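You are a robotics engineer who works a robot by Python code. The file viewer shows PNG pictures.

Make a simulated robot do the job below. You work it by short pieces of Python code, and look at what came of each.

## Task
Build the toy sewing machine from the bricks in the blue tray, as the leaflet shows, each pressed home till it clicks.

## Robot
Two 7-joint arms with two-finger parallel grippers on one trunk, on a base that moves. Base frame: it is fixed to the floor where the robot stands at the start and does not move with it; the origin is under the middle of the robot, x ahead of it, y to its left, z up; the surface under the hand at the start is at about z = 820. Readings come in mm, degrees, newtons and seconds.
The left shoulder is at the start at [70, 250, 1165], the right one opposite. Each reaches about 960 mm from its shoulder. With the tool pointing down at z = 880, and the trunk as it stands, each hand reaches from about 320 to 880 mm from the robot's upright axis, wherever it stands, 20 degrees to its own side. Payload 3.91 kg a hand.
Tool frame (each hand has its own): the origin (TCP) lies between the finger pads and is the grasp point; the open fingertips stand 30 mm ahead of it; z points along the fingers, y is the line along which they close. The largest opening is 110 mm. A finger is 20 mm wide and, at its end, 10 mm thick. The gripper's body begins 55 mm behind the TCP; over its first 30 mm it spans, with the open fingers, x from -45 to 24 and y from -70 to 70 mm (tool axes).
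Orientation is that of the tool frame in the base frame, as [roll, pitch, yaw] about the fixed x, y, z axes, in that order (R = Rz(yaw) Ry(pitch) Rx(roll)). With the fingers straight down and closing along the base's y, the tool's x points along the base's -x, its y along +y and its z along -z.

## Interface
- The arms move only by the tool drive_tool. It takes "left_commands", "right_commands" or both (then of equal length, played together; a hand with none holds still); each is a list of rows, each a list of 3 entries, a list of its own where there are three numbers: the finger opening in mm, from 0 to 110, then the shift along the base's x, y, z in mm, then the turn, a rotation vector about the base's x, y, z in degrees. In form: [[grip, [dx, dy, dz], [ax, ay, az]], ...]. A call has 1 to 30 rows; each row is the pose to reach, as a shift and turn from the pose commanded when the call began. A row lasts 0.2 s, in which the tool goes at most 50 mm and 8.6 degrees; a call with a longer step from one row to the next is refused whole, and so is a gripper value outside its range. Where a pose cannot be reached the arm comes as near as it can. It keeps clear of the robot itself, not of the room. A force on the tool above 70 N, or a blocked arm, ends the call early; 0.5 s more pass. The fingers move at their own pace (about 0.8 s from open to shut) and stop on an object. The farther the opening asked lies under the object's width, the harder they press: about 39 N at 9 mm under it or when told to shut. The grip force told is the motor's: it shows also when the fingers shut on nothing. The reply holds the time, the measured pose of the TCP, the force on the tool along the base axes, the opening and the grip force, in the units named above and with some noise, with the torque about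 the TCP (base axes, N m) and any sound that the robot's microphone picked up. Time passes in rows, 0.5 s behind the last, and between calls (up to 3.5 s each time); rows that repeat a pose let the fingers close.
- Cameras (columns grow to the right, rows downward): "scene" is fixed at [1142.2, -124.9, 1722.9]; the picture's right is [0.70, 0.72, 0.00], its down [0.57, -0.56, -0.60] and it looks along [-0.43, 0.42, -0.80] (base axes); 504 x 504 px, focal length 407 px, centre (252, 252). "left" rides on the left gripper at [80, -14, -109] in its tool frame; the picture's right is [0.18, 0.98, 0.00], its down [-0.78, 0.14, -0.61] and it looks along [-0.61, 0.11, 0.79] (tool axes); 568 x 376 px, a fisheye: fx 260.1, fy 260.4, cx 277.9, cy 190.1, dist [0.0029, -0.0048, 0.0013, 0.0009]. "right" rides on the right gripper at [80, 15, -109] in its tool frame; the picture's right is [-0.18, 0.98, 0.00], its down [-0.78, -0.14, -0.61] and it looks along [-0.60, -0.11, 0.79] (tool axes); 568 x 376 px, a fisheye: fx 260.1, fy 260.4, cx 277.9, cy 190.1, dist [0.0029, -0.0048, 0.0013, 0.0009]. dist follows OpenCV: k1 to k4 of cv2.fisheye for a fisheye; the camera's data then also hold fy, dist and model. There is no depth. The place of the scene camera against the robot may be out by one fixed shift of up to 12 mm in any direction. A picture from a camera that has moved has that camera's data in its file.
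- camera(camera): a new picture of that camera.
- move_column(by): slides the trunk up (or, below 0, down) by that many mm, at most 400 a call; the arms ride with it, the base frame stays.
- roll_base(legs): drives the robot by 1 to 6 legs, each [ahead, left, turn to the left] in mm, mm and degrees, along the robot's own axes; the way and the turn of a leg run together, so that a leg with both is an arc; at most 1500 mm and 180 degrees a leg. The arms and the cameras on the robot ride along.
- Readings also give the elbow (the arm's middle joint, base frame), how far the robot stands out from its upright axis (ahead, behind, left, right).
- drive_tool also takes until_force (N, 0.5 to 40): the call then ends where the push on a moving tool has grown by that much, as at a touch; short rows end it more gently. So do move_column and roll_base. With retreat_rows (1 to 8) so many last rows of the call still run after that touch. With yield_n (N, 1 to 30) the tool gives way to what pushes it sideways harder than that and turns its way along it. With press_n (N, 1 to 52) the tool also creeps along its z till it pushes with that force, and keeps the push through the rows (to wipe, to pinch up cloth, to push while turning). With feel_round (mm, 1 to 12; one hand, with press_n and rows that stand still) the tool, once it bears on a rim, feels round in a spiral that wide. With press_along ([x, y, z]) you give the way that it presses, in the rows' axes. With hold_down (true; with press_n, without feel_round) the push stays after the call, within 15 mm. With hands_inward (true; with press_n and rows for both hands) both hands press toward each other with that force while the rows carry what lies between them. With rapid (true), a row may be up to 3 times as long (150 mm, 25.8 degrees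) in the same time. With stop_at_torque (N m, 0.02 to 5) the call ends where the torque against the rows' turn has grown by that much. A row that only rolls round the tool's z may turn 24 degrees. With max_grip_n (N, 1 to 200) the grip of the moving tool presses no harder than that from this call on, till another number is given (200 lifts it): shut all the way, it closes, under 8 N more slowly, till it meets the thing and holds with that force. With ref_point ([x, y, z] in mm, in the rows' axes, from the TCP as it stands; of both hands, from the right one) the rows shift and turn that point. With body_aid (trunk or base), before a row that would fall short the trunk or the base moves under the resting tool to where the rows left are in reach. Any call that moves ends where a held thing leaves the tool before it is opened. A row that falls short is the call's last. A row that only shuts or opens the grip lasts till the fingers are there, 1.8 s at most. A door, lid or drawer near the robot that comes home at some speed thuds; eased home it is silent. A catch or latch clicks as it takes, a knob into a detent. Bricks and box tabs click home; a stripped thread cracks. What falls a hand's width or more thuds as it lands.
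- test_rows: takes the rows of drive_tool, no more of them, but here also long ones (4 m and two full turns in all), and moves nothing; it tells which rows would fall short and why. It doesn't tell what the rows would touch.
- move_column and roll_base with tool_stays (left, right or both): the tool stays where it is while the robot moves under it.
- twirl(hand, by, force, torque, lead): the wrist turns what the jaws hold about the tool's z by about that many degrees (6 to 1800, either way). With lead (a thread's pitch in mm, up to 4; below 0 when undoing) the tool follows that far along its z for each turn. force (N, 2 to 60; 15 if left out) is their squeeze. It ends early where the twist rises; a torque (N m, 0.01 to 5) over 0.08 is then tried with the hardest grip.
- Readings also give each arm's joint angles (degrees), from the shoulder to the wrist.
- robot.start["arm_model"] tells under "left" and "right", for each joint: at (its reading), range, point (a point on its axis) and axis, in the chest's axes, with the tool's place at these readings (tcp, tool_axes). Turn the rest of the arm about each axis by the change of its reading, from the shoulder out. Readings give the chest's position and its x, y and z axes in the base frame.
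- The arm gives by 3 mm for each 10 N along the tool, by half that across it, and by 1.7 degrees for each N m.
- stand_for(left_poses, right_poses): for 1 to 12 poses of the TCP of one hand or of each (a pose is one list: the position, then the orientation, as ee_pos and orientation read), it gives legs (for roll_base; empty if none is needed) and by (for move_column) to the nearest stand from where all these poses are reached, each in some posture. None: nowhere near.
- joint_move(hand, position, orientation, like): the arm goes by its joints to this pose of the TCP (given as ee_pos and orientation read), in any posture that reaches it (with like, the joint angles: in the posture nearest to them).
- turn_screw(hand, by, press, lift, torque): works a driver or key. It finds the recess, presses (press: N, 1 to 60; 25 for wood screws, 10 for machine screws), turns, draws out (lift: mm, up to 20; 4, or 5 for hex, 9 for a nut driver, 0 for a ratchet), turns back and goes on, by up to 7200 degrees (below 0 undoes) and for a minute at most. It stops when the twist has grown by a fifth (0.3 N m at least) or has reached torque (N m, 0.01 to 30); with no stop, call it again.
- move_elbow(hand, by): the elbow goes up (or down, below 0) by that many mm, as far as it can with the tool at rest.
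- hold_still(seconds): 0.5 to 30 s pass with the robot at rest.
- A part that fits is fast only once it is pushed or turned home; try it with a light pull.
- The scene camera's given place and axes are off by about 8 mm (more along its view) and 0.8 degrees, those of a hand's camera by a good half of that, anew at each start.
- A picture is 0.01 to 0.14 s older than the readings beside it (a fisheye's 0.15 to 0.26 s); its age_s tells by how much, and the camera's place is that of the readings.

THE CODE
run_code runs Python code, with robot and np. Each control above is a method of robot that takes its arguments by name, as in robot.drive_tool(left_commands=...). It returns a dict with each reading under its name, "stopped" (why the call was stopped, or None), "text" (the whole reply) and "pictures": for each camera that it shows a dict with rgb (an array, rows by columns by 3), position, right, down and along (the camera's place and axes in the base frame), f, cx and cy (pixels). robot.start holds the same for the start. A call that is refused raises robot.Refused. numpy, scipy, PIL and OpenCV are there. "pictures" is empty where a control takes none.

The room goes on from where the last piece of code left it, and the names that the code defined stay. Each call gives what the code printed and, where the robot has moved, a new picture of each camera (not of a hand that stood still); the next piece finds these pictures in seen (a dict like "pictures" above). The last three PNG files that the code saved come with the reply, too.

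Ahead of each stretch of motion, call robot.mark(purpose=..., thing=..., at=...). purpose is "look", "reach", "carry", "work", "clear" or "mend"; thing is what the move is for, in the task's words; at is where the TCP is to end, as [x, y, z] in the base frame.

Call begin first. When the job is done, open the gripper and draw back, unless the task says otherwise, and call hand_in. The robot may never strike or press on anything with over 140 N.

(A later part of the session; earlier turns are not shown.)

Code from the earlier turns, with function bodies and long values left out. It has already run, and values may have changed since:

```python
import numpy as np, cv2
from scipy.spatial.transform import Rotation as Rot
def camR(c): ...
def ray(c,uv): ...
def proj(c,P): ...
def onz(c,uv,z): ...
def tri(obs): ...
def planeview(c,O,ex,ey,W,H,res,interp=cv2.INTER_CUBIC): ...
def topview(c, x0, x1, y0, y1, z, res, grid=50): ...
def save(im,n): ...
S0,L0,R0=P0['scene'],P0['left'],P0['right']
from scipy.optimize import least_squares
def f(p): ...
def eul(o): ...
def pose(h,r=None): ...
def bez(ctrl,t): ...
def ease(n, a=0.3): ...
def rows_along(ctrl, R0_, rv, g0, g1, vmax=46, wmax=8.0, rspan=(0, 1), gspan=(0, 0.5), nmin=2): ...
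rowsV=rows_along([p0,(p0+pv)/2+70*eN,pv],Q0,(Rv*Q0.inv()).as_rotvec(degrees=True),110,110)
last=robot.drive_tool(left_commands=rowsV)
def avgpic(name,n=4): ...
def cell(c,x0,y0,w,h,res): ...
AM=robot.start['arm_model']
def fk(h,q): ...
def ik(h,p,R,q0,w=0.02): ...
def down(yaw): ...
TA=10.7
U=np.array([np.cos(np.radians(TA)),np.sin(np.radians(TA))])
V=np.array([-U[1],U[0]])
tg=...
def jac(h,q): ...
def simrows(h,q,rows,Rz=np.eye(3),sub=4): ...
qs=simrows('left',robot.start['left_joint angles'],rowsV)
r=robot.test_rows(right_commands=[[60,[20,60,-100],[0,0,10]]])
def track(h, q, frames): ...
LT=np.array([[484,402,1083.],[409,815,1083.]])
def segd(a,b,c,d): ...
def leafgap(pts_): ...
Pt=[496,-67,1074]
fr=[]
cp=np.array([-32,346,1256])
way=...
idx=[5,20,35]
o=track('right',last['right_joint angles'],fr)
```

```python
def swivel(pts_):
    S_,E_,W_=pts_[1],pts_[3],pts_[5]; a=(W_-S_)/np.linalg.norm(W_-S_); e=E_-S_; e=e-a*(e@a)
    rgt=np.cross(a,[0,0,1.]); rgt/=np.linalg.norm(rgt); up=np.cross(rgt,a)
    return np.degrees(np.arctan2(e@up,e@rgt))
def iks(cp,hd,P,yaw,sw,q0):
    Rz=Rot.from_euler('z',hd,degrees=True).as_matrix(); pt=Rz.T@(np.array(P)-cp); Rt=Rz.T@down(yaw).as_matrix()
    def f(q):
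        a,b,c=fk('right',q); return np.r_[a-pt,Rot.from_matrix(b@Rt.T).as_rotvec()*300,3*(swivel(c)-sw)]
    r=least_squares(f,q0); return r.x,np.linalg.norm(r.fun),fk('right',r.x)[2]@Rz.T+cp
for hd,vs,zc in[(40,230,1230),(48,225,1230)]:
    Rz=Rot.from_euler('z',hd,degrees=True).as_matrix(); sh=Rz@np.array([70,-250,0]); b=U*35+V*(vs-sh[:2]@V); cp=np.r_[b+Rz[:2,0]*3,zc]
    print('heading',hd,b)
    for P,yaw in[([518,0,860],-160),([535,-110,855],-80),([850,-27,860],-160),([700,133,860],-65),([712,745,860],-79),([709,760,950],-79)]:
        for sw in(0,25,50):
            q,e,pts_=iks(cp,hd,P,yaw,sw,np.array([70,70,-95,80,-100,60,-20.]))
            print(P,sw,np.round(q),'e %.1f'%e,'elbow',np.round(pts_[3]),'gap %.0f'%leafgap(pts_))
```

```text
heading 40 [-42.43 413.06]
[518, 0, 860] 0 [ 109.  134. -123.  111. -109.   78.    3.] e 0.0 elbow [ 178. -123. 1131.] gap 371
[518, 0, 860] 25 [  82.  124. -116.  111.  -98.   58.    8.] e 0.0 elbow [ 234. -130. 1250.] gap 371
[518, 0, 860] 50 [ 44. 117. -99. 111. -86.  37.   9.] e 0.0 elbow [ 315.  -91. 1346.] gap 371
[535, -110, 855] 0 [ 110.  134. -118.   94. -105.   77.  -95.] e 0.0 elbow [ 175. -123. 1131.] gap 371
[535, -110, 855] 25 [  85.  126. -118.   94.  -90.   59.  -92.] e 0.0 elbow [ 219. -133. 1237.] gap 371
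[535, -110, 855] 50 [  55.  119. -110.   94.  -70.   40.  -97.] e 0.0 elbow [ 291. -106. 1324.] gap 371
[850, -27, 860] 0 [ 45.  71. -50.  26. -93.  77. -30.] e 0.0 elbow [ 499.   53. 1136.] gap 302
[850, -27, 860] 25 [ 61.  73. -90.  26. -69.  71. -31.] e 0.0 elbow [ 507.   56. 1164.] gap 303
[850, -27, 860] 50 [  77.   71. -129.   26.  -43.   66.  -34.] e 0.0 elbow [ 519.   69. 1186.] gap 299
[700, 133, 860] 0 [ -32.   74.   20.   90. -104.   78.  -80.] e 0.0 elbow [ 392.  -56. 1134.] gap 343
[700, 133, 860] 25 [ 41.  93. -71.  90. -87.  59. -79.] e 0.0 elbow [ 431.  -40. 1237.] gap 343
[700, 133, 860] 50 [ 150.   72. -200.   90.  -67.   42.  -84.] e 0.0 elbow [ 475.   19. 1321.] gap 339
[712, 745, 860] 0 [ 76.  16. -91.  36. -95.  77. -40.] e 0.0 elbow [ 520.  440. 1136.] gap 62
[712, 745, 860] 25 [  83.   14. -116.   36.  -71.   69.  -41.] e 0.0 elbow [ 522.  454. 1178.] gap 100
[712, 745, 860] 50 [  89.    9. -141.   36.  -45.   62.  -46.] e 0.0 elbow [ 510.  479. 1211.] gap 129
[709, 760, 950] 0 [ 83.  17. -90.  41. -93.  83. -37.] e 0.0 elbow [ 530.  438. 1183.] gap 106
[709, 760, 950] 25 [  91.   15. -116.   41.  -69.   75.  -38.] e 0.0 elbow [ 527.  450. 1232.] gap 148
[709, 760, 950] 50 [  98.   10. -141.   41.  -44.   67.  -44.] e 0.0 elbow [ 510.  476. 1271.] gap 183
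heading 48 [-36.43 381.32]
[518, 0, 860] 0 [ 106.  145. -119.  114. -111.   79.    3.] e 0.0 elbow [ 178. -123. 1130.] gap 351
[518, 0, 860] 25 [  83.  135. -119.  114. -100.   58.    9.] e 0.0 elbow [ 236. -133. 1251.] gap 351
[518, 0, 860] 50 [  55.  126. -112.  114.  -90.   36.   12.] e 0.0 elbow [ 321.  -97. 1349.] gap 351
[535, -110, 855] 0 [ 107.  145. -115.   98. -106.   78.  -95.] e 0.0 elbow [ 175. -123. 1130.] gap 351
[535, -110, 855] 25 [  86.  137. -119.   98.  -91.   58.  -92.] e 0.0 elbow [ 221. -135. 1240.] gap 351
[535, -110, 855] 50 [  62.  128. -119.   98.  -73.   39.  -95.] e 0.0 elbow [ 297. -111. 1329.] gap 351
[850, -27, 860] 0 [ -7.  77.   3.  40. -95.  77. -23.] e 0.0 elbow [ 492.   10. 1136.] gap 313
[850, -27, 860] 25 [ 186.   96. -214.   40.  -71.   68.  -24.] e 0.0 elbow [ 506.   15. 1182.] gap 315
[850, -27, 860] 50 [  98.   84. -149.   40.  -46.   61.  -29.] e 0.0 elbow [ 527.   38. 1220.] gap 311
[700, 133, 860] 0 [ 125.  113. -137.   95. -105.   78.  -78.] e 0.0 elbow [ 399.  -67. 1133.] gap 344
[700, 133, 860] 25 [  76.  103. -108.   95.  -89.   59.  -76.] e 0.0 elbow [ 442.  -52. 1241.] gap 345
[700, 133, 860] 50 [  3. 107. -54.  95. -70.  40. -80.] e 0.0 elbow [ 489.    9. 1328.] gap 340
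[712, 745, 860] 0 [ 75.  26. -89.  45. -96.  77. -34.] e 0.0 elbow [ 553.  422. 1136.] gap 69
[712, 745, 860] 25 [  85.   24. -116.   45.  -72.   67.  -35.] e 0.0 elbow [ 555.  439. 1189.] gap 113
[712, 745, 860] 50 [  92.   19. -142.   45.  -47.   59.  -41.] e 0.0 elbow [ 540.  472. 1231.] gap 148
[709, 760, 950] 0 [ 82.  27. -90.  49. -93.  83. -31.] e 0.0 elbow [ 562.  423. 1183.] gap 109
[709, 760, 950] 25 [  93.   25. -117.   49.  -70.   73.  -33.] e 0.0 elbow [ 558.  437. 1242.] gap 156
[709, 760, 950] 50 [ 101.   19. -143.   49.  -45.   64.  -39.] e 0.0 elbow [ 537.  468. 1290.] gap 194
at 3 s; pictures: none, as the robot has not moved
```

```python
def brief(r,h='right'):
    global last
    last=r
    keys=[h+'_ee_pos',h+'_orientation',h+'_contact_force',h+'_wrist_torque',h+'_width',h+'_gripper_force',h+'_joint angles',h+'_elbow']
    print('t',r.get('t'),'stopped:',r['stopped'],' | '.join('%s %s'%(k[len(h)+1:],r.get(k)) for k in keys))
    known=('left_','right_','t:','trunk travel','robot x','stands out','chest ','left joints','right joints')
    for l in r['text'].split('\n'):
        if not l.startswith(known): print('   >>',l)
    return r
robot.mark(purpose='reach',thing='black slope brick',at=[496,-67,1074])
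brief(robot.move_column(by=75,tool_stays='right'))
brief(robot.roll_base(legs=[[-38,380,0]],tool_stays='right'))
print(last['robot x, y, heading'],last['chest position'],last['left_ee_pos'])
```

```text
t 5.3 stopped: None ee_pos [496.5, -67.3, 1073.7] | orientation [-179.9, -0.1, 180.0] | contact_force [0.6, -0.7, -0.3] | wrist_torque [0.0, -0.02, 0.0] | width 110.1 | gripper_force 0.0 | joint angles [96.8, 29.9, -94.1, 112.4, -84.8, 87.2, -97.8] | elbow [424.1, -434.8, 1279.6]
t 13.1 stopped: None ee_pos [497.0, -80.9, 1073.8] | orientation [-179.9, -0.1, 179.9] | contact_force [-0.3, 0.7, -0.3] | wrist_torque [-0.02, -0.01, 0.01] | width 110.1 | gripper_force 0.1 | joint angles [98.2, 72.6, -96.2, 104.4, -87.3, 91.0, -148.2] | elbow [172.6, -260.6, 1256.0]
[-34.1, 365.7, -0.0] [-34.2, 368.1, 1239.9] [260.1, 962.9, 1053.0]
at 13 s; pictures: scene, right, left
```

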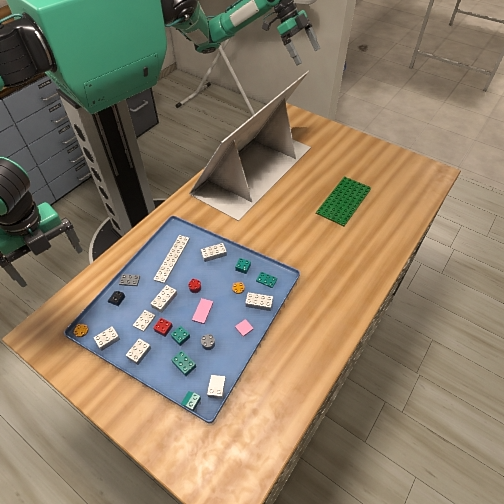

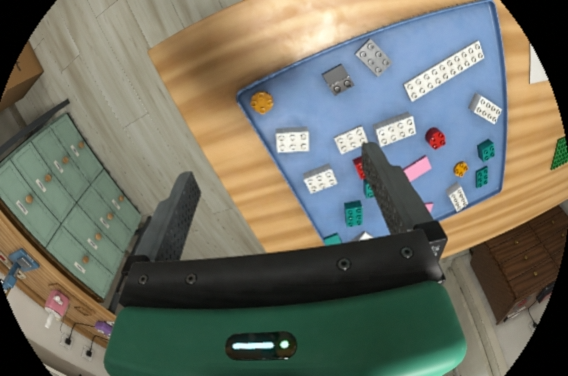

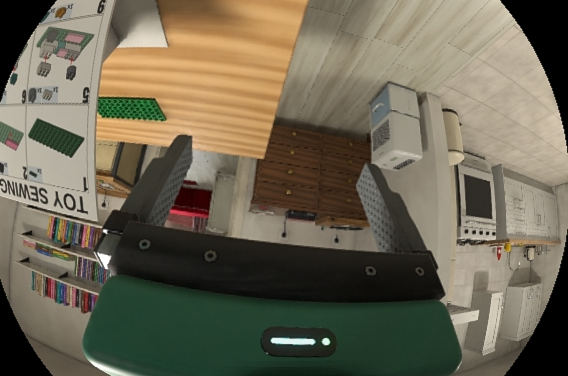

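```python
R1=avgpic('right')
for c,r in((R0,robot.start),(R1,last)):
    p,Q=pose('right',r); print(Q.inv().apply(c['position']-p),Q.inv().apply(camR(c).T))
def crop(c,u0,v0,w,h,k,interp=cv2.INTER_CUBIC):
    u,v=np.meshgrid(u0+(np.arange(w*k)+.5)/k-.5,v0+(np.arange(h*k)+.5)/k-.5)
    return cv2.remap(c['rgb'],u.astype(np.float32),v.astype(np.float32),interp)
save(crop(R1,230,20,200,150,8),'a.png')
save(np.hstack([crop(R1,120,155,100,120,8),crop(R1,345,130,110,120,8)]),'b.png')
```

```text
[  79.2    15.61 -110.73] [[-0.18  0.98 -0.  ]
 [-0.78 -0.14 -0.61]
 [-0.61 -0.11  0.79]]
[  80.72   15.67 -109.29] [[-0.18  0.98 -0.  ]
 [-0.78 -0.14 -0.61]
 [-0.6  -0.11  0.79]]
at 13 s; pictures: a.png, b.png
```

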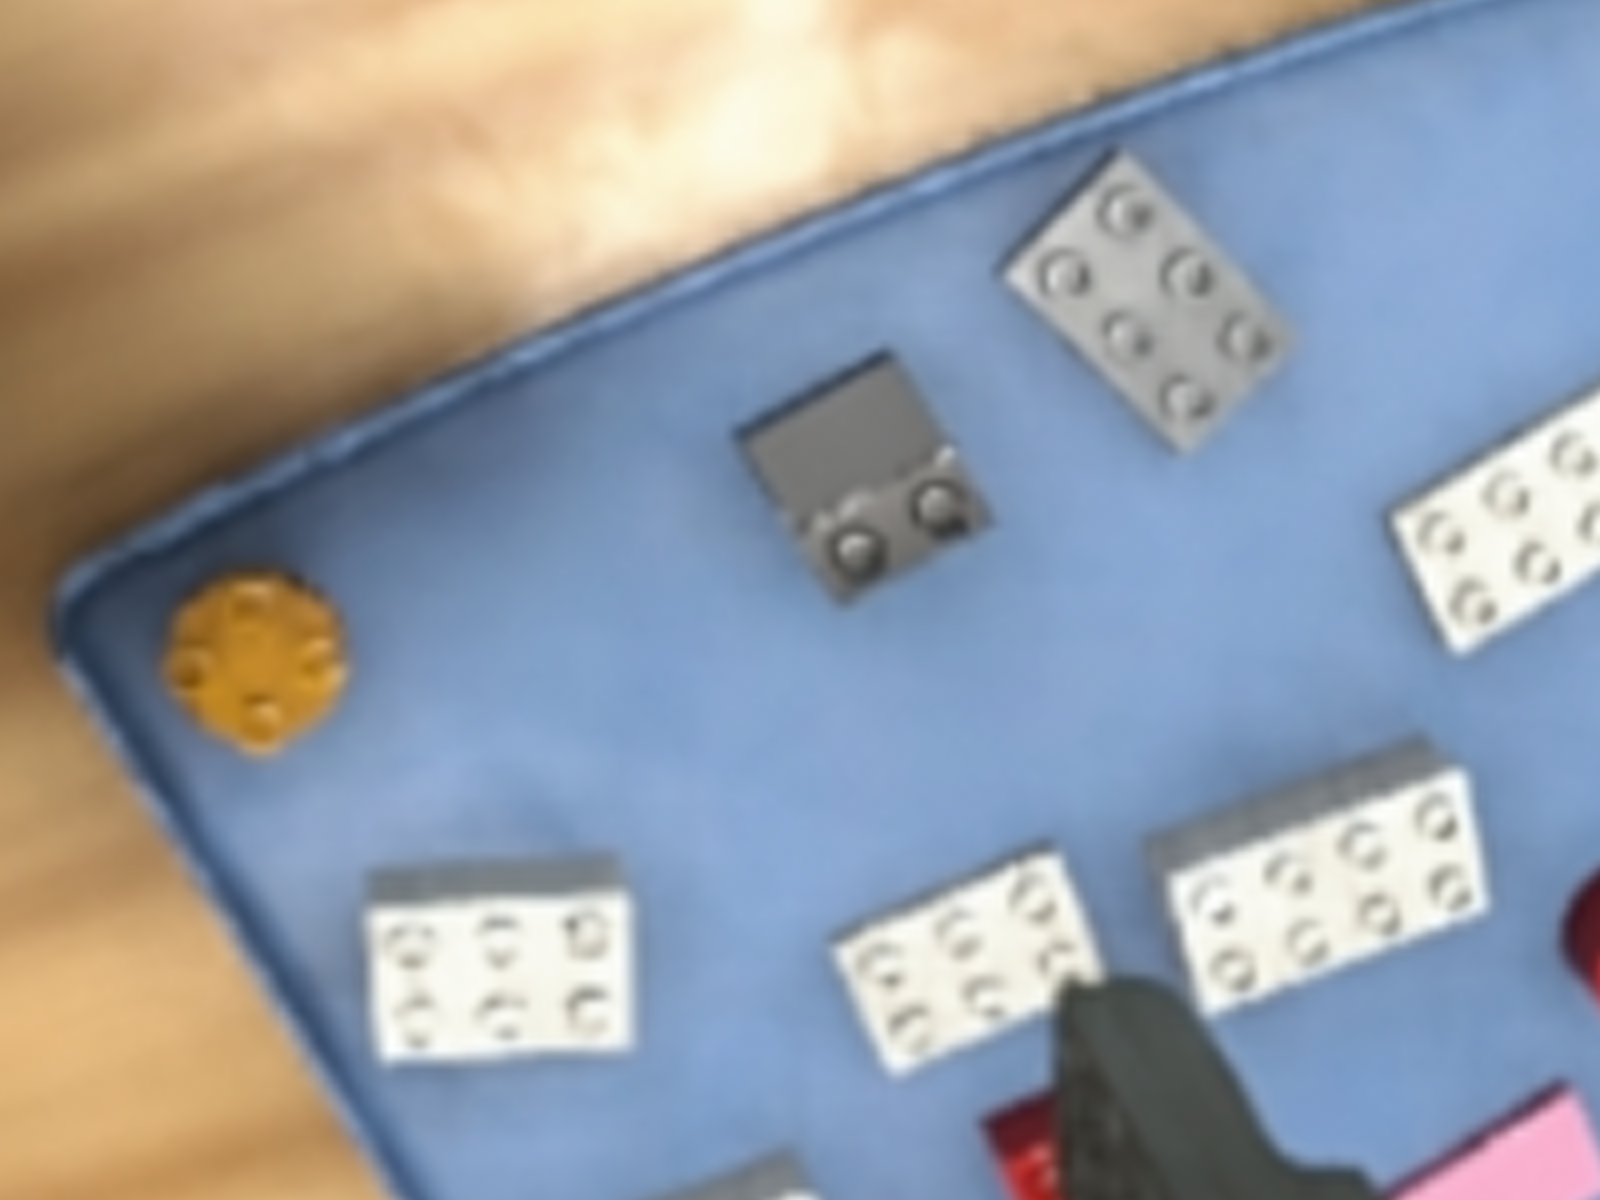

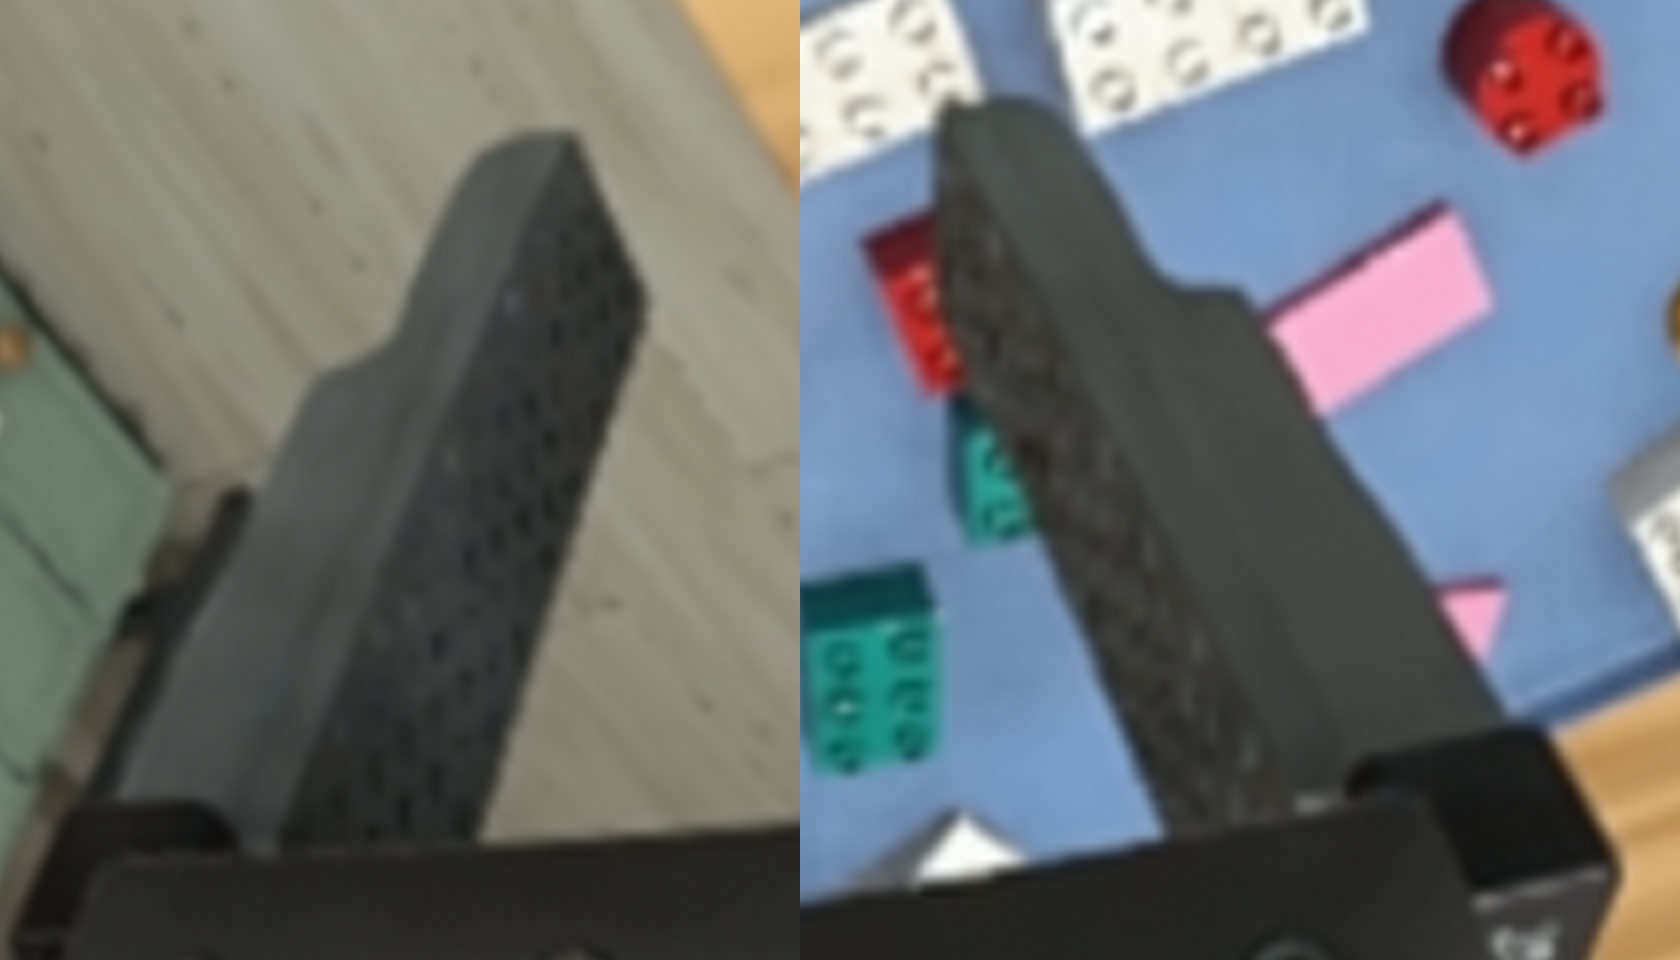

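```python
DIM=dict(p=16.0,gap=0.2,hp=6.4,sr=4.8,sh=3.6,lip=3.2)
def faces(kind,nx,ny,nh):
    # local frame: origin mid bottom, x along nx. slope: studs at the +x end. returns list of (poly Nx3, normal, class), studs
    D=DIM; a=nx*D['p']/2-D['gap']; b=ny*D['p']/2-D['gap']; h=nh*D['hp']; F=[]
    st=[((i-(nx-1)/2)*D['p'],(j-(ny-1)/2)*D['p']) for i in range(nx) for j in range(ny)]
    if kind=='round':
        n=24; an=np.arange(n+1)*2*np.pi/n; c,s_=a*np.cos(an),a*np.sin(an)
        F.append((np.stack([c[:-1],s_[:-1],np.full(n,h)],1),(0,0,1),'top'))
        for i in range(n): F.append((np.array([[c[i],s_[i],0],[c[i+1],s_[i+1],0],[c[i+1],s_[i+1],h],[c[i],s_[i],h]]),(c[i]+c[i+1],s_[i]+s_[i+1],0),'s%d'%(i//3)))
    else:
        if kind=='slope':
            xs=a+D['gap']-D['p']; prof=[(-a,0),(a,0),(a,h),(xs,h),(-a,D['lip'])]; st=[q for q in st if q[0]>xs]; names=[None,'px','top','sl','mx']
        else: prof=[(-a,0),(a,0),(a,h),(-a,h)]; names=[None,'px','top','mx']
        if kind=='tile': st=[]
        for i,nm in enumerate(names):
            if nm is None: continue
            (x0,z0),(x1,z1)=prof[i],prof[(i+1)%len(prof)]
            F.append((np.array([[x0,-b,z0],[x1,-b,z1],[x1,b,z1],[x0,b,z0]]),(z1-z0,0,-(x1-x0)),nm))
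        F.append((np.array([[x,b,z] for x,z in prof]),(0,1,0),'py')); F.append((np.array([[x,-b,z] for x,z in prof]),(0,-1,0),'my'))
    return F,st,h
def subdiv(P,step=12):
    out=[]
    for a,b in zip(P,np.roll(P,-1,0)):
        n=max(1,int(np.linalg.norm(b-a)/step)); out.append(a+(b-a)*(np.arange(n)/n)[:,None])
    return np.concatenate(out)
_an=np.arange(16)*2*np.pi/16; CIRC=np.stack([np.cos(_an),np.sin(_an),0*_an],1)
def polys(c,shape,R,t,tag=''):
    # image polygons in paint order: (uv, class)
    F,st,h=faces(*shape); out=[]; cl=R.T@(c['position']-t)
    for P,n,nm in F:
        if np.dot(n,cl-P[0])>0: out.append((proj(c,subdiv(P)@R.T+t),tag+nm))
    if st:
        st=np.array(st); st=st[np.argsort(-np.linalg.norm(st-cl[:2],axis=1))]
        B=np.c_[st,np.full(len(st),h)][:,None,:]+CIRC[None]*DIM['sr']
        ub=proj(c,B@R.T+t); ut=proj(c,(B+[0,0,DIM['sh']])@R.T+t); ui=proj(c,(B-CIRC[None]*1.0+[0,0,DIM['sh']])@R.T+t)
        for a,b,d in zip(ub,ut,ui):
            out.append((cv2.convexHull(np.r_[a,b].astype(np.float32))[:,0].astype(float),tag+'ss')); out.append((b,tag+'sr')); out.append((d,tag+'st'))
    return out
def Rz_(y): return Rot.from_euler('z',y,degrees=True).as_matrix()
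def raster(pl,box,names,K=5):
    u0,v0,w,h=box; lab=np.zeros((h*K,w*K),np.uint8)
    for uv,nm in pl:
        if nm not in names: names.append(nm)
        cv2.fillPoly(lab,[np.round(((uv-[u0-.5,v0-.5])*K-.5)*16).astype(np.int32)],names.index(nm),shift=4)
    return lab
def cover(lab,n,box,sig=0.55):
    u0,v0,w,h=box; K=lab.shape[0]//h
    idx=(np.arange(h*K)[:,None]//K*w+np.arange(w*K)[None,:]//K)*n+lab
    C=np.bincount(idx.ravel(),minlength=w*h*n).reshape(h,w,n).astype(np.float32)/K/K
    return np.stack([cv2.GaussianBlur(C[...,i],(0,0),sig) for i in range(n)],-1)
def fitgen(views,x0,steps,band=4,iters=8,prior=None,verbose=False):
    # views: list of (picture, polyfun(x), occluder mask or None). Face colours are solved for.
    x=np.array(x0,float); steps=np.array(steps,float)
    for it in range(iters):
        Js=[];rs=[]
        for c,pf,occ in views:
            pl=pf(x); al=np.concatenate([p for p,_ in pl]); lo=np.maximum(np.floor(al.min(0))-band-3,0).astype(int); hi=np.minimum(np.ceil(al.max(0))+band+3,[c['rgb'].shape[1]-1,c['rgb'].shape[0]-1]).astype(int)
            box=(lo[0],lo[1],hi[0]-lo[0]+1,hi[1]-lo[1]+1); names=['bg']
            labs=[raster(pl,box,names)]
            for k in range(len(x)):
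                for sg in(1,-1):
                    d=x.copy(); d[k]+=sg*steps[k]; labs.append(raster(pf(d),box,names))
            n=len(names); C=[cover(l,n,box) for l in labs]
            m=cv2.dilate((C[0][...,0]<0.5).astype(np.uint8),cv2.getStructuringElement(cv2.MORPH_ELLIPSE,(2*band+1,2*band+1)))>0
            I=c['rgb'][lo[1]:hi[1]+1,lo[0]:hi[0]+1].astype(float)
            if occ is not None: m&=~occ[lo[1]:hi[1]+1,lo[0]:hi[0]+1]
            for i,nm in enumerate(names):
                if nm=='occ': m&=C[0][...,i]<0.02
            vv,uu=np.nonzero(m); un=(uu-uu.mean())/(uu.std()+1e-6); vn=(vv-vv.mean())/(vv.std()+1e-6)
            def des(Cm):
                A=Cm[m]; bg=A[:,:1]; fg=1-bg
                return np.c_[A,bg*np.c_[un,vn,un*vn,un*un,vn*vn],fg*np.c_[un,vn]]
            A=des(C[0]); Y=I[m]; w=np.ones(len(Y))
            for _ in range(3):
                Aw=A*w[:,None]; col=np.linalg.solve(Aw.T@Aw+1e-2*np.eye(A.shape[1]),Aw.T@(Y*w[:,None])); res=Y-A@col; e=np.linalg.norm(res,axis=1)
                w=1/np.sqrt(1+(e/max(2.0*np.median(e),8))**2)
            J=np.stack([((des(C[1+2*k])-des(C[2+2*k]))@col)/(2*steps[k]) for k in range(len(x))],-1)*w[:,None,None]
            Aw=A*w[:,None]; G=np.linalg.solve(Aw.T@Aw+1e-2*np.eye(A.shape[1]),Aw.T@J.reshape(len(Y),-1)); J=J-(Aw@G).reshape(J.shape)
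            sg=np.sqrt(np.mean((res*w[:,None])**2))*3
            Js.append(J.reshape(-1,len(x))/sg); rs.append((res*w[:,None]).ravel()/sg)
        J=np.concatenate(Js); r_=np.concatenate(rs); H=J.T@J; g=J.T@r_
        if prior is not None:
            W=np.diag(1/np.array(prior,float)**2); H=H+W; g=g+W@(np.array(x0)-x)
        dx=np.linalg.solve(H+1e-9*np.eye(len(x)),g)*1.3; x=x+dx
        if verbose: print(it,x,sg/3)
        if np.all(np.abs(dx)<0.06*steps): break
    return x,np.sqrt(np.diag(np.linalg.inv(H+1e-9*np.eye(len(x))))),sg/3
def overlay(c,pl,k=6,pad=12,box=None,col=(255,0,255)):
    al=np.concatenate([p for p,_ in pl]); lo=np.floor(al.min(0)).astype(int)-pad; hi=np.ceil(al.max(0)).astype(int)+pad
    box=box or (lo[0],lo[1],hi[0]-lo[0],hi[1]-lo[1]); im=crop(c,*box,k)
    names=['bg']; lab=raster([(p,n) for p,n in pl if not n.endswith('st')],box,names,K=k)
    e=(lab!=np.roll(lab,1,0))|(lab!=np.roll(lab,1,1)); im[e]=(0.35*im[e]+0.65*np.array(col)).astype(np.uint8)
    return im
def sheet(ims,W=1600):
    rows=[];cur=[];w=0
    for im in ims:
        if w+im.shape[1]>W and cur: rows.append(cur);cur=[];w=0
        cur.append(im);w+=im.shape[1]+4
    rows.append(cur); W=max(sum(i.shape[1]+4 for i in r) for r in rows)
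    out=np.zeros((sum(max(i.shape[0] for i in r)+4 for r in rows),W,3),np.uint8); y=0
    for r in rows:
        x=0
        for i in r: out[y:y+i.shape[0],x:x+i.shape[1]]=i; x+=i.shape[1]+4
        y+=max(i.shape[0] for i in r)+4
    return out
# name: shape, x, y, yaw of the local x axis
TRAY={'black':(('slope',2,2,3),513,0,20),'gplate':(('box',3,2,1),486,54,41),'long':(('box',10,2,1),506,177,113),
'w4b':(('box',4,2,3),597,86,104),'w4a':(('box',4,2,3),575,268,65),'w4c':(('box',4,2,3),770,250,35),'w3a':(('box',3,2,3),672,-42,104),'w3b':(('box',3,2,3),595,-77,86),
'wplate':(('box',3,2,1),611,13,107),'t2a':(('box',2,2,3),660,297,25),'t2b':(('box',2,2,3),707,51,2),'t3':(('box',3,2,3),769,15,0),'tplate':(('box',3,2,1),731,309,18),
'red':(('box',2,2,3),658,35,16),'rround':(('round',2,2,3),624,164,25),'ground':(('round',2,2,3),768,87,30),'gold1':(('round',2,2,1),701,241,30),'gold2':(('round',2,2,1),531,-111,40),
'pink4':(('tile',4,2,1),689,133,118),'pink2':(('tile',2,2,1),797,174,-5),'wslope':(('slope',3,2,3),857,33,-48),'tslope':(('slope',2,2,3),846,-26,17)}
import time; t0=time.time(); ims=[]
for nm in['black','gplate','long','w4b','w3a','w3b','wplate','rround','gold2','w4a']:
    sh,x,y,ya=TRAY[nm]; pf=lambda p:polys(R0,sh,Rz_(p[2]),np.array([p[0],p[1],p[3]]))
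    p,sd,e=fitgen([(R0,pf,None)],[x,y,ya,822],[.5,.5,1,.5],prior=[9,9,20,0.01],iters=14); print(nm,p,sd,'%.1f'%e); ims.append(overlay(R0,pf(p),k=7,pad=6))
print(time.time()-t0); save(sheet(ims),'a.png')
```

```text
black [512.53  -1.21  22.86 822.  ] [0.05 0.05 0.16 0.01] 3.8
gplate [486.83  55.19  40.96 822.  ] [0.03 0.04 0.11 0.01] 3.9
long [506.84 178.85 117.46 822.  ] [0.02 0.03 0.02 0.01] 4.4
w4b [599.77  84.82 104.82 822.  ] [0.04 0.07 0.11 0.01] 7.9
w3a [674.55 -42.54 105.65 822.  ] [0.04 0.05 0.16 0.01] 4.9
w3b [595.31 -77.34  84.29 822.  ] [0.03 0.04 0.1  0.01] 5.0
wplate [613.26  13.97 108.23 822.  ] [0.04 0.04 0.12 0.01] 4.5
rround [624.28 164.25  24.09 822.  ] [0.07 0.07 0.49 0.01] 4.6
gold2 [ 530.34 -110.64   38.62  822.  ] [0.09 0.1  0.6  0.01] 5.7
w4a [574.24 270.63  66.4  822.  ] [0.04 0.05 0.09 0.01] 5.3
5.180628061294556
at 13 s; pictures: a.png
```

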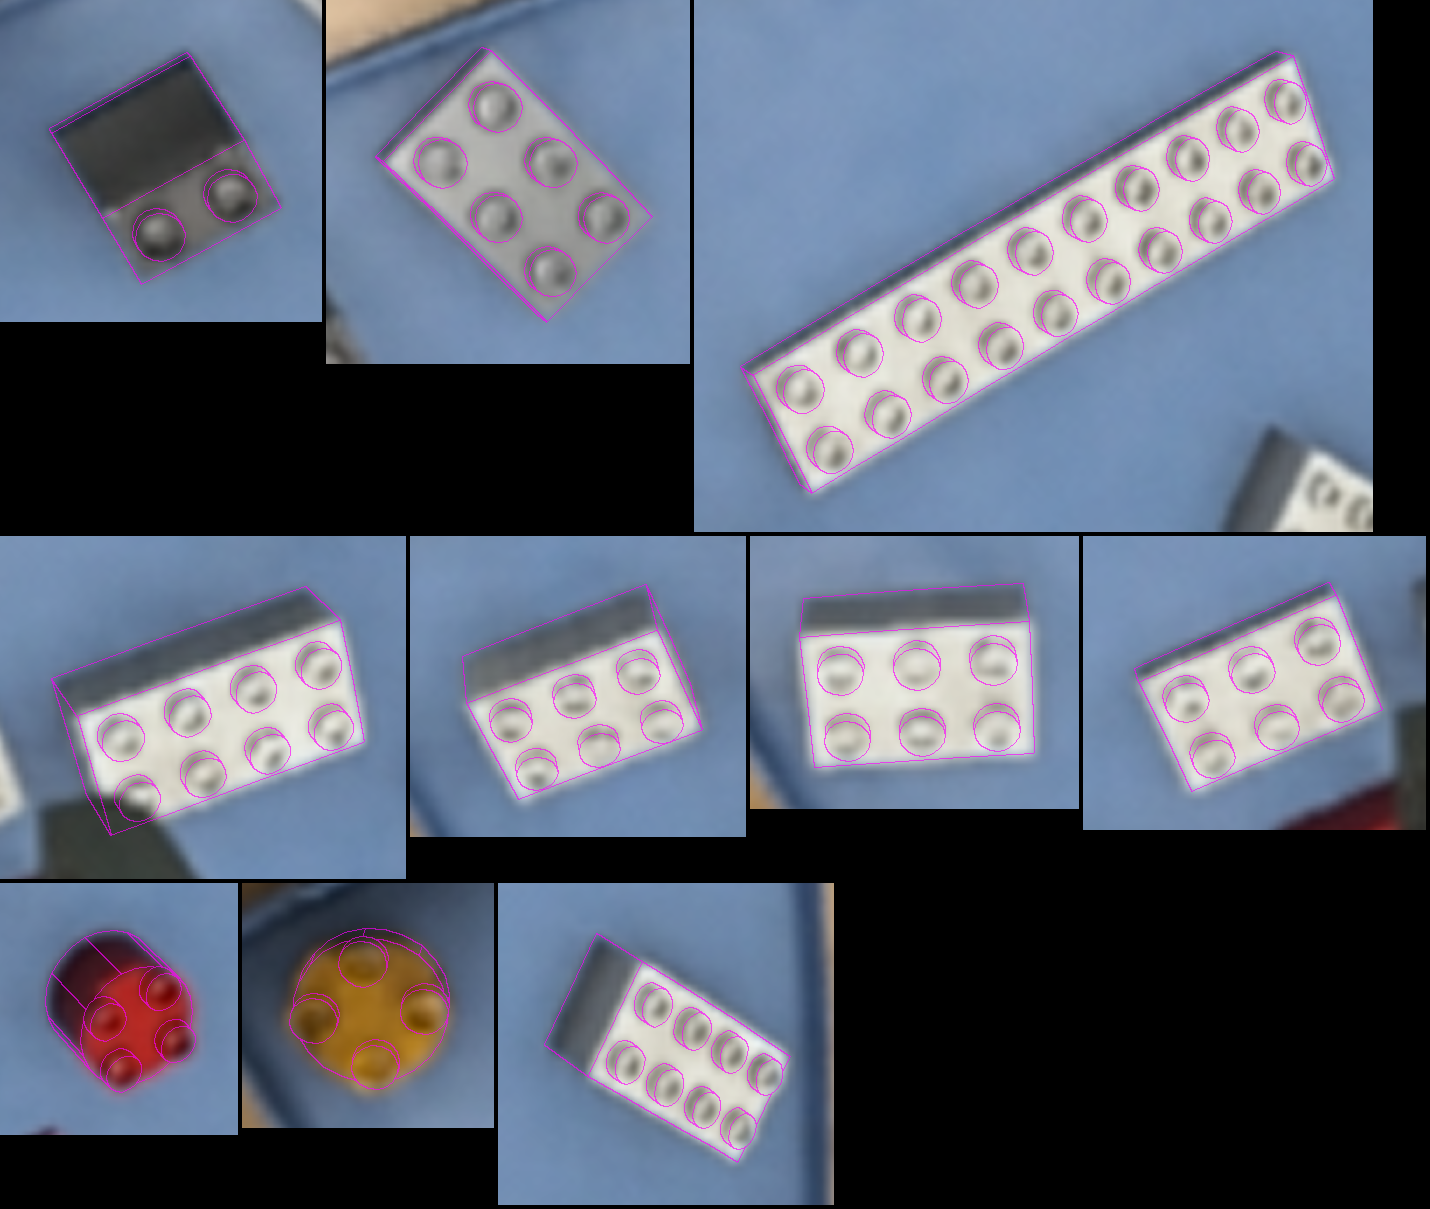

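```python
p,Q=pose('right'); MR0=Q.inv().as_matrix()@camR(R1); 
u_,_,vt=np.linalg.svd(MR0); MR0=u_@vt; Mt0=np.array([80,15.3,-109.3]); print(np.round(MR0.T,4))
def toolcam(c,MR=None,Mt=None):
    MR=MR0 if MR is None else MR; Mt=Mt0 if Mt is None else Mt
    d=dict(c); d['position']=np.array(Mt,float); d['right'],d['down'],d['along']=MR.T; return d
ct=toolcam(R1)
print(proj(ct,[[10,-55,30],[-10,-55,30],[10,55,30],[-10,55,30]]))
def fingerpolys(c,w,R=np.eye(3),t=np.zeros(3)):
    out=[]
    for s_ in(1,-1):
        out.append((proj(c,subdiv(np.array([[10,s_*w/2,30],[-10,s_*w/2,30],[-10,s_*w/2,-50],[10,s_*w/2,-50.]]))@R.T+t),'pad'))
        out.append((proj(c,subdiv(np.array([[10,s_*w/2,30],[10,s_*(w/2+10),30],[10,s_*(w/2+10),-50],[10,s_*w/2,-50.]]))@R.T+t),'side'))
    return out
pl=fingerpolys(ct,110)
save(np.hstack([overlay(R1,pl,k=8,box=(120,155,100,120)),overlay(R1,pl,k=8,box=(345,130,110,120))]),'a.png')
r=robot.camera(camera='right'); print({k:v for k,v in r.items() if k!='pictures'})
```

```text
[[-0.18  0.98 -0.  ]
 [-0.78 -0.14 -0.61]
 [-0.6  -0.11  0.79]]
[[189.78 156.92]
 [200.06 181.6 ]
 [363.62 128.78]
 [363.81 156.85]]
{'stopped': None, 'text': 'taken', 'taken': ''}
at 13 s; pictures: a.png
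```

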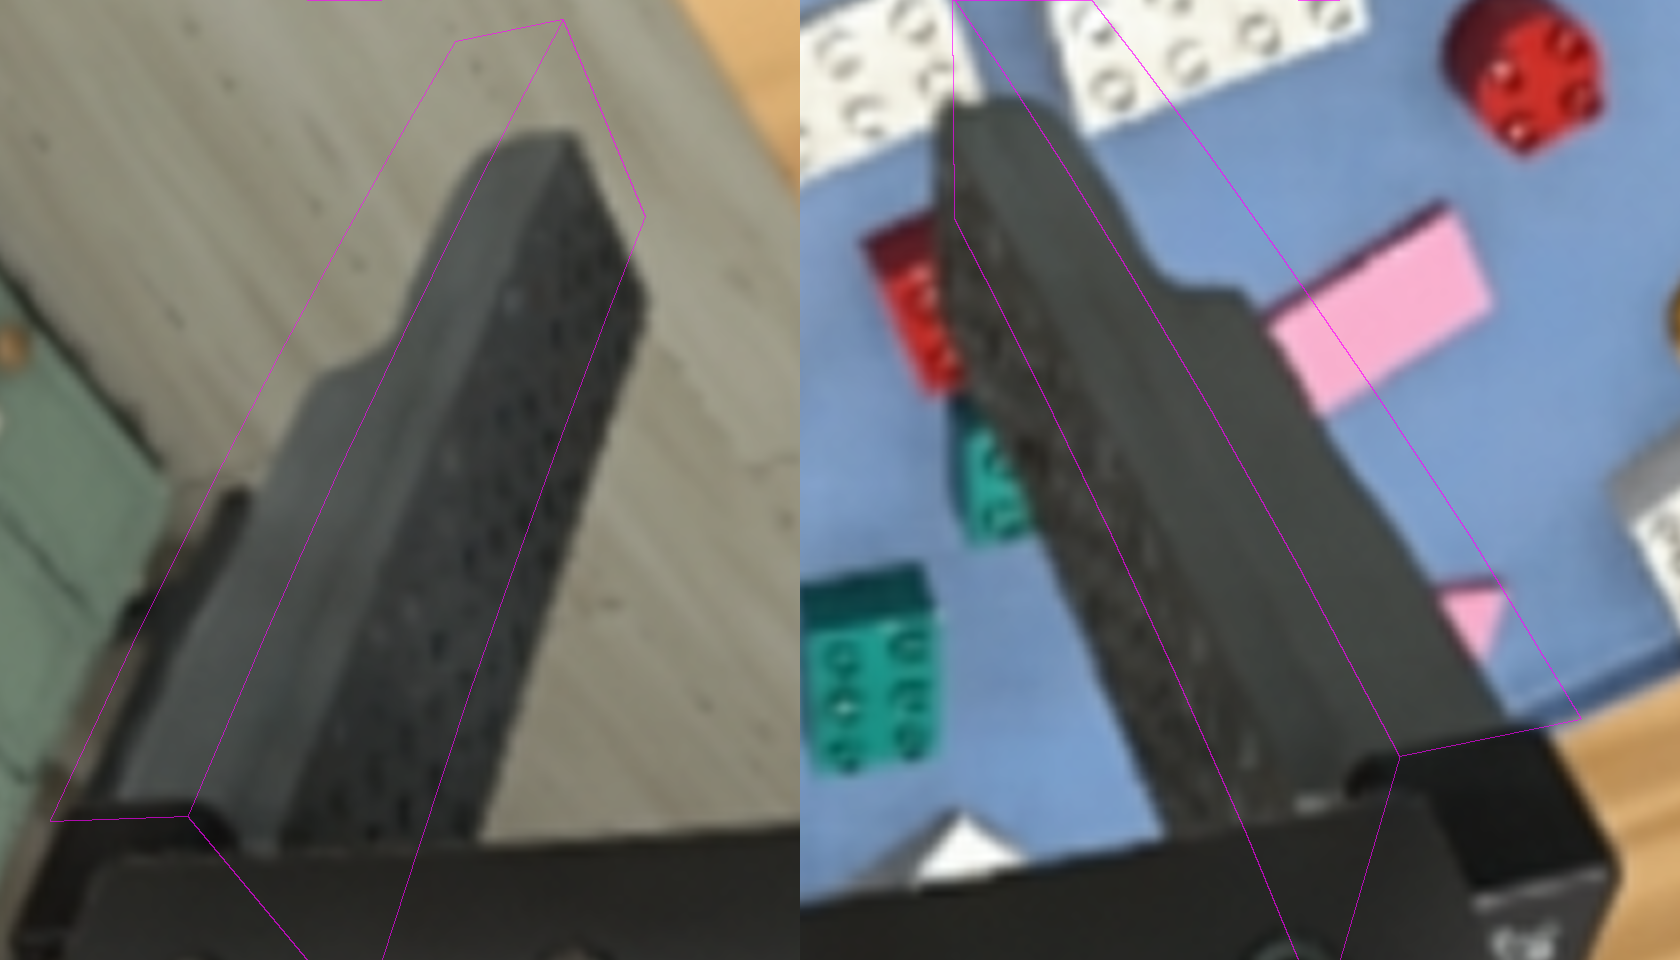

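```python
def enh(im,lo=20,hi=120): return np.clip((im.astype(float)-lo)*255/(hi-lo),0,255).astype(np.uint8)
def gridded(im,u0,v0,k,st=10):
    im=im.copy()
    for u in range(-(-u0//st)*st,u0+im.shape[1]//k,st):
        x=int((u-u0+.5)*k-.5); cv2.putText(im,str(u),(x-14,12),0,0.4,(255,255,0),1)
        for v in range(-(-v0//st)*st,v0+im.shape[0]//k,st): cv2.drawMarker(im,(x,int((v-v0+.5)*k-.5)),(255,255,0),cv2.MARKER_CROSS,5,1)
    for v in range(-(-v0//st)*st,v0+im.shape[0]//k,st): cv2.putText(im,str(v),(0,int((v-v0+.5)*k+4)),0,0.4,(255,255,0),1)
    return im
save(np.hstack([gridded(enh(crop(R1,135,160,80,110,10),30,150),135,160,10),gridded(enh(crop(R1,350,132,80,110,10),20,120),350,132,10)]),'a.png')
```

```text
at 13 s; pictures: a.png
```

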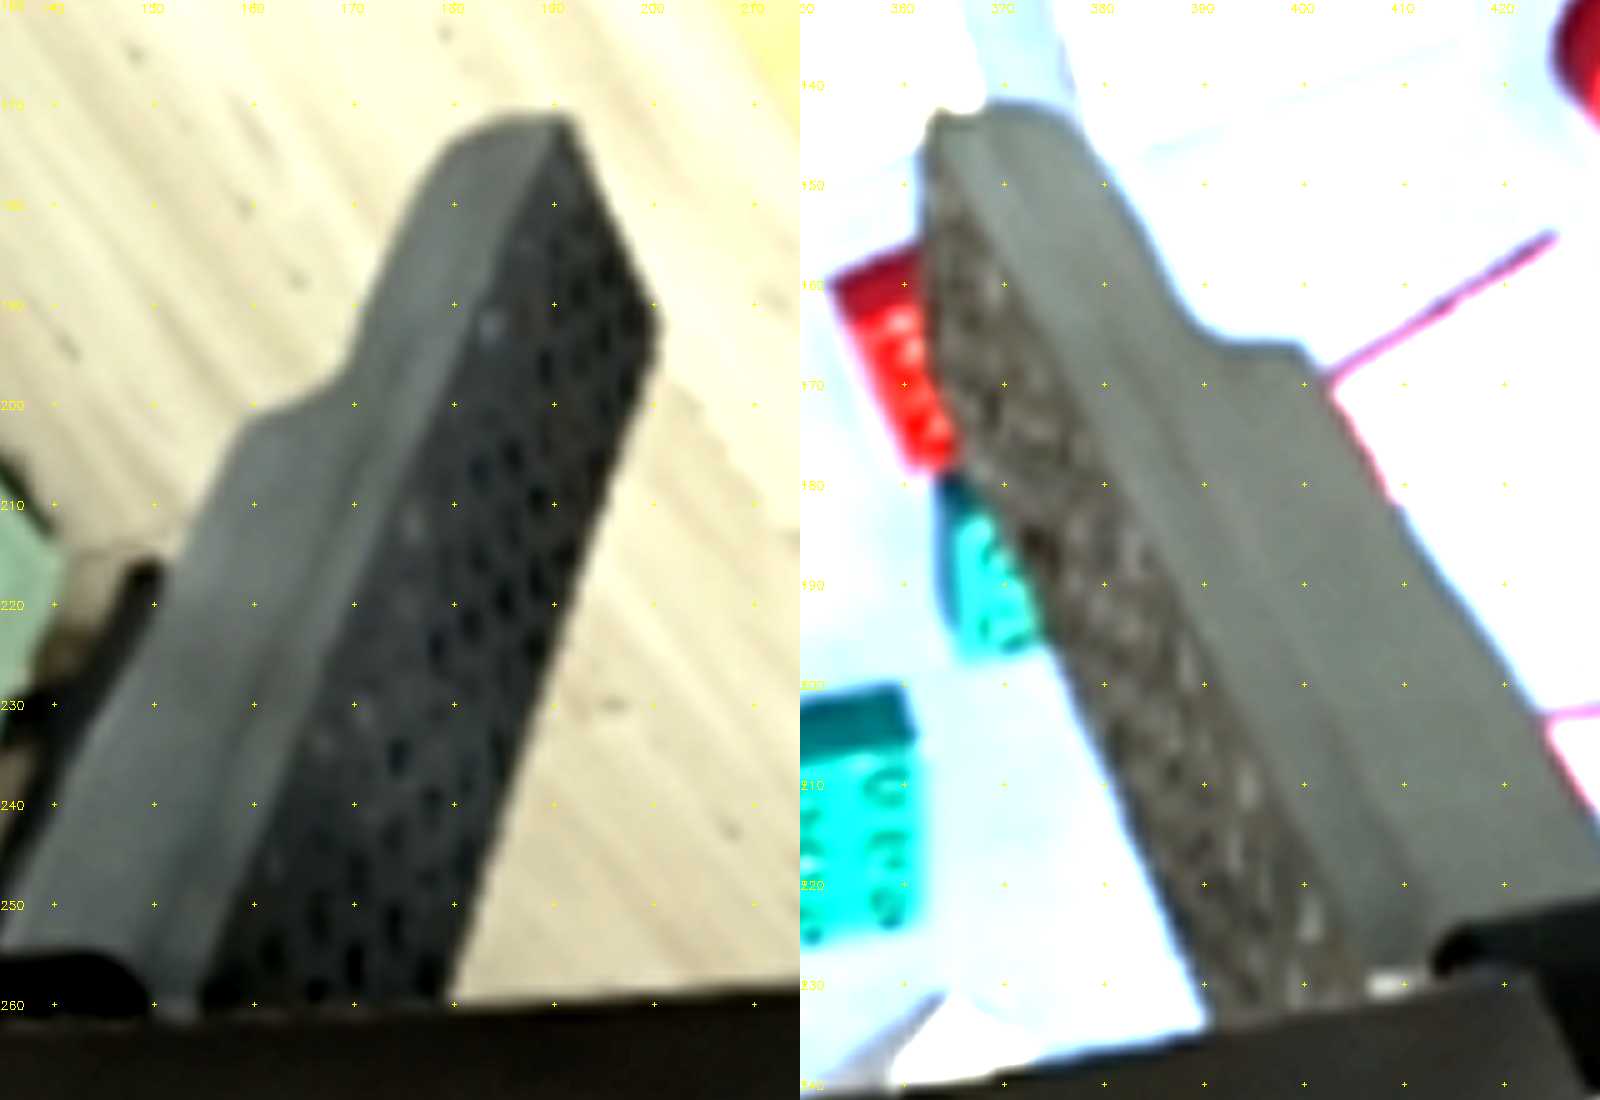

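```python
FE={(-1,'n'):[(184.3,183),(180.5,192),(175.5,205),(169.5,220),(163.5,237),(155,258)],(-1,'f'):[(200.2,196.5),(195.5,210),(190.5,225),(185.7,240),(180,258)],(-1,'t'):[(192.3,172.5),(196.5,182),(200.5,190.5)],
(1,'n'):[(368.5,155),(375.5,168),(383,183),(391.5,199),(399.5,215),(406,228)],(1,'f'):[(364.5,174),(374,195),(381,211),(390,232)],(1,'t'):[(361.8,148),(361.9,160),(362.3,167)]}
def fres(MR,Mt,hw,w=110.1,zt=30):
    c=toolcam(R1,MR,Mt); out=[]
    for (s_,k),uv in FE.items():
        a={'n':[hw,s_*w/2,0],'f':[-hw,s_*w/2,0],'t':[0,s_*w/2,zt]}[k]; d=[1,0,0] if k=='t' else [0,0,1]
        n=np.cross(np.array(a)-Mt,d); n/=np.linalg.norm(n); out+=list(ray(c,uv)@n*260)
    return np.array(out)
def f(p): return np.r_[fres(Rot.from_rotvec(p[:3],degrees=True).as_matrix()@MR0,Mt0+p[3:6],p[6])/0.4,p[:3]/0.5,p[3:6]/5,(p[6]-10)/2]
r=least_squares(f,[0,0,0,0,0,0,10.]); print(r.x,np.sqrt(np.diag(np.linalg.inv(r.jac.T@r.jac)))); print(r.fun[:-7]*0.4)
```

```text
[-0.13 -0.48  0.25  9.31  1.85  2.25  9.66] [0.11 0.24 0.25 0.44 0.64 0.48 0.1 ]
[-0.91 -0.76 -0.23 -0.04  0.64  0.09  0.32  0.23  0.17  0.13 -0.09  0.06  0.06  0.22 -0.28 -0.36 -0.7  -0.34 -0.11  0.28  0.    0.09  0.23  0.62
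  0.03  0.07  0.49]
at 13 s; pictures: none, as the robot has not moved
```

```python
MR=Rot.from_rotvec(r.x[:3],degrees=True).as_matrix()@MR0; Mt=Mt0+r.x[3:6]
PICS={}
def tagpic(c,rd,name=None):
    c=dict(c); c['tp'],c['tQ']=pose('right',rd); c['w']=rd['right_width']; c['q']=rd['right_joint angles']
    c['gp']=np.array(c['position']); c['gR']=camR(c)
    if name: PICS[name]=c
    return c
def cal(c,MR_=None,Mt_=None,src='tcp'):
    MR_=MR if MR_ is None else MR_; Mt_=Mt if Mt_ is None else Mt_
    if src=='tcp': p,Q=c['tp'],c['tQ'].as_matrix()
    else:
        Q=c['gR']@MR0.T; p=c['gp']-Q@Mt0
    d=dict(c); d['position']=p+Q@Mt_; d['right'],d['down'],d['along']=(Q@MR_).T; return d
tagpic(R0,robot.start,'R0'); tagpic(R1,last,'R1')
def fitpiece(c,nm,z=822,zs=0.01,occ=None,iters=14):
    sh,x,y,ya=TRAY[nm]; pf=lambda p:polys(c,sh,Rz_(p[2]),np.array([p[0],p[1],p[3]]))
    p,sd,e=fitgen([(c,pf,occ)],[x,y,ya,z],[.5,.5,1,.5],prior=[9,9,20,zs],iters=iters)
    return p,e,overlay(c,pf(p),k=7,pad=8)
c=cal(PICS['R0'])
uv=proj(R0,[512.5,-1.2,835]); print(onz(c,uv,835))
bx=onz(c,uv,835)[0]
def go(P,yaw,g,via=None,h='right',check=True,**kw):
    p0,Q0=pose(h); y0=getyaw(Q0); 
    Rt=down(yaw); dy=yaw-CUR['yaw']
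    res=(Rt*(Rot.from_euler('z',dy,degrees=True)*Q0).inv()).as_rotvec(degrees=True)
    rv=np.array([0,0,dy])+res
    rows=rows_along([p0]+list(via or [])+[np.array(P,float)],Q0,rv,CUR['g'],g,**kw)
    return rows
def getyaw(Q): x=-Q.apply([1,0,0]); return np.degrees(np.arctan2(x[1],x[0]))
CUR={'yaw':0.0,'g':110}
tgt=[bx[0]+2.8,bx[1]+1.2,915]
rows=go(tgt,22.9,50,via=[[bx[0],bx[1]-10,1000]],gspan=(0,0.8))
print(robot.test_rows(right_commands=rows)['text'],len(rows))
robot.mark(purpose='reach',thing='black slope brick',at=[float(tgt[0]),float(tgt[1]),858])
brief(robot.drive_tool(right_commands=rows)); CUR.update(yaw=22.9,g=50)
def snap(name,n=3): return tagpic(avgpic('right',n),last,name)
H1=snap('H1'); print(tgt,H1['tQ'].inv().apply(H1['gp']-H1['tp']))
```

```text
[[504.53   0.35 835.  ]]
every row is in reach 6
t 15.5 stopped: None ee_pos [507.6, 1.9, 917.5] | orientation [-179.8, 0.0, -157.2] | contact_force [0.4, -0.1, 0.1] | wrist_torque [-0.02, 0.0, 0.01] | width 50.5 | gripper_force 0.1 | joint angles [85.0, 62.2, -103.1, 104.5, -97.1, 73.6, -159.3] | elbow [234.8, -227.6, 1212.5]
[np.float64(507.3276868759594), np.float64(1.55459018701237), 915] [  80.46   13.37 -110.75]
at 15 s; pictures: scene, right
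```

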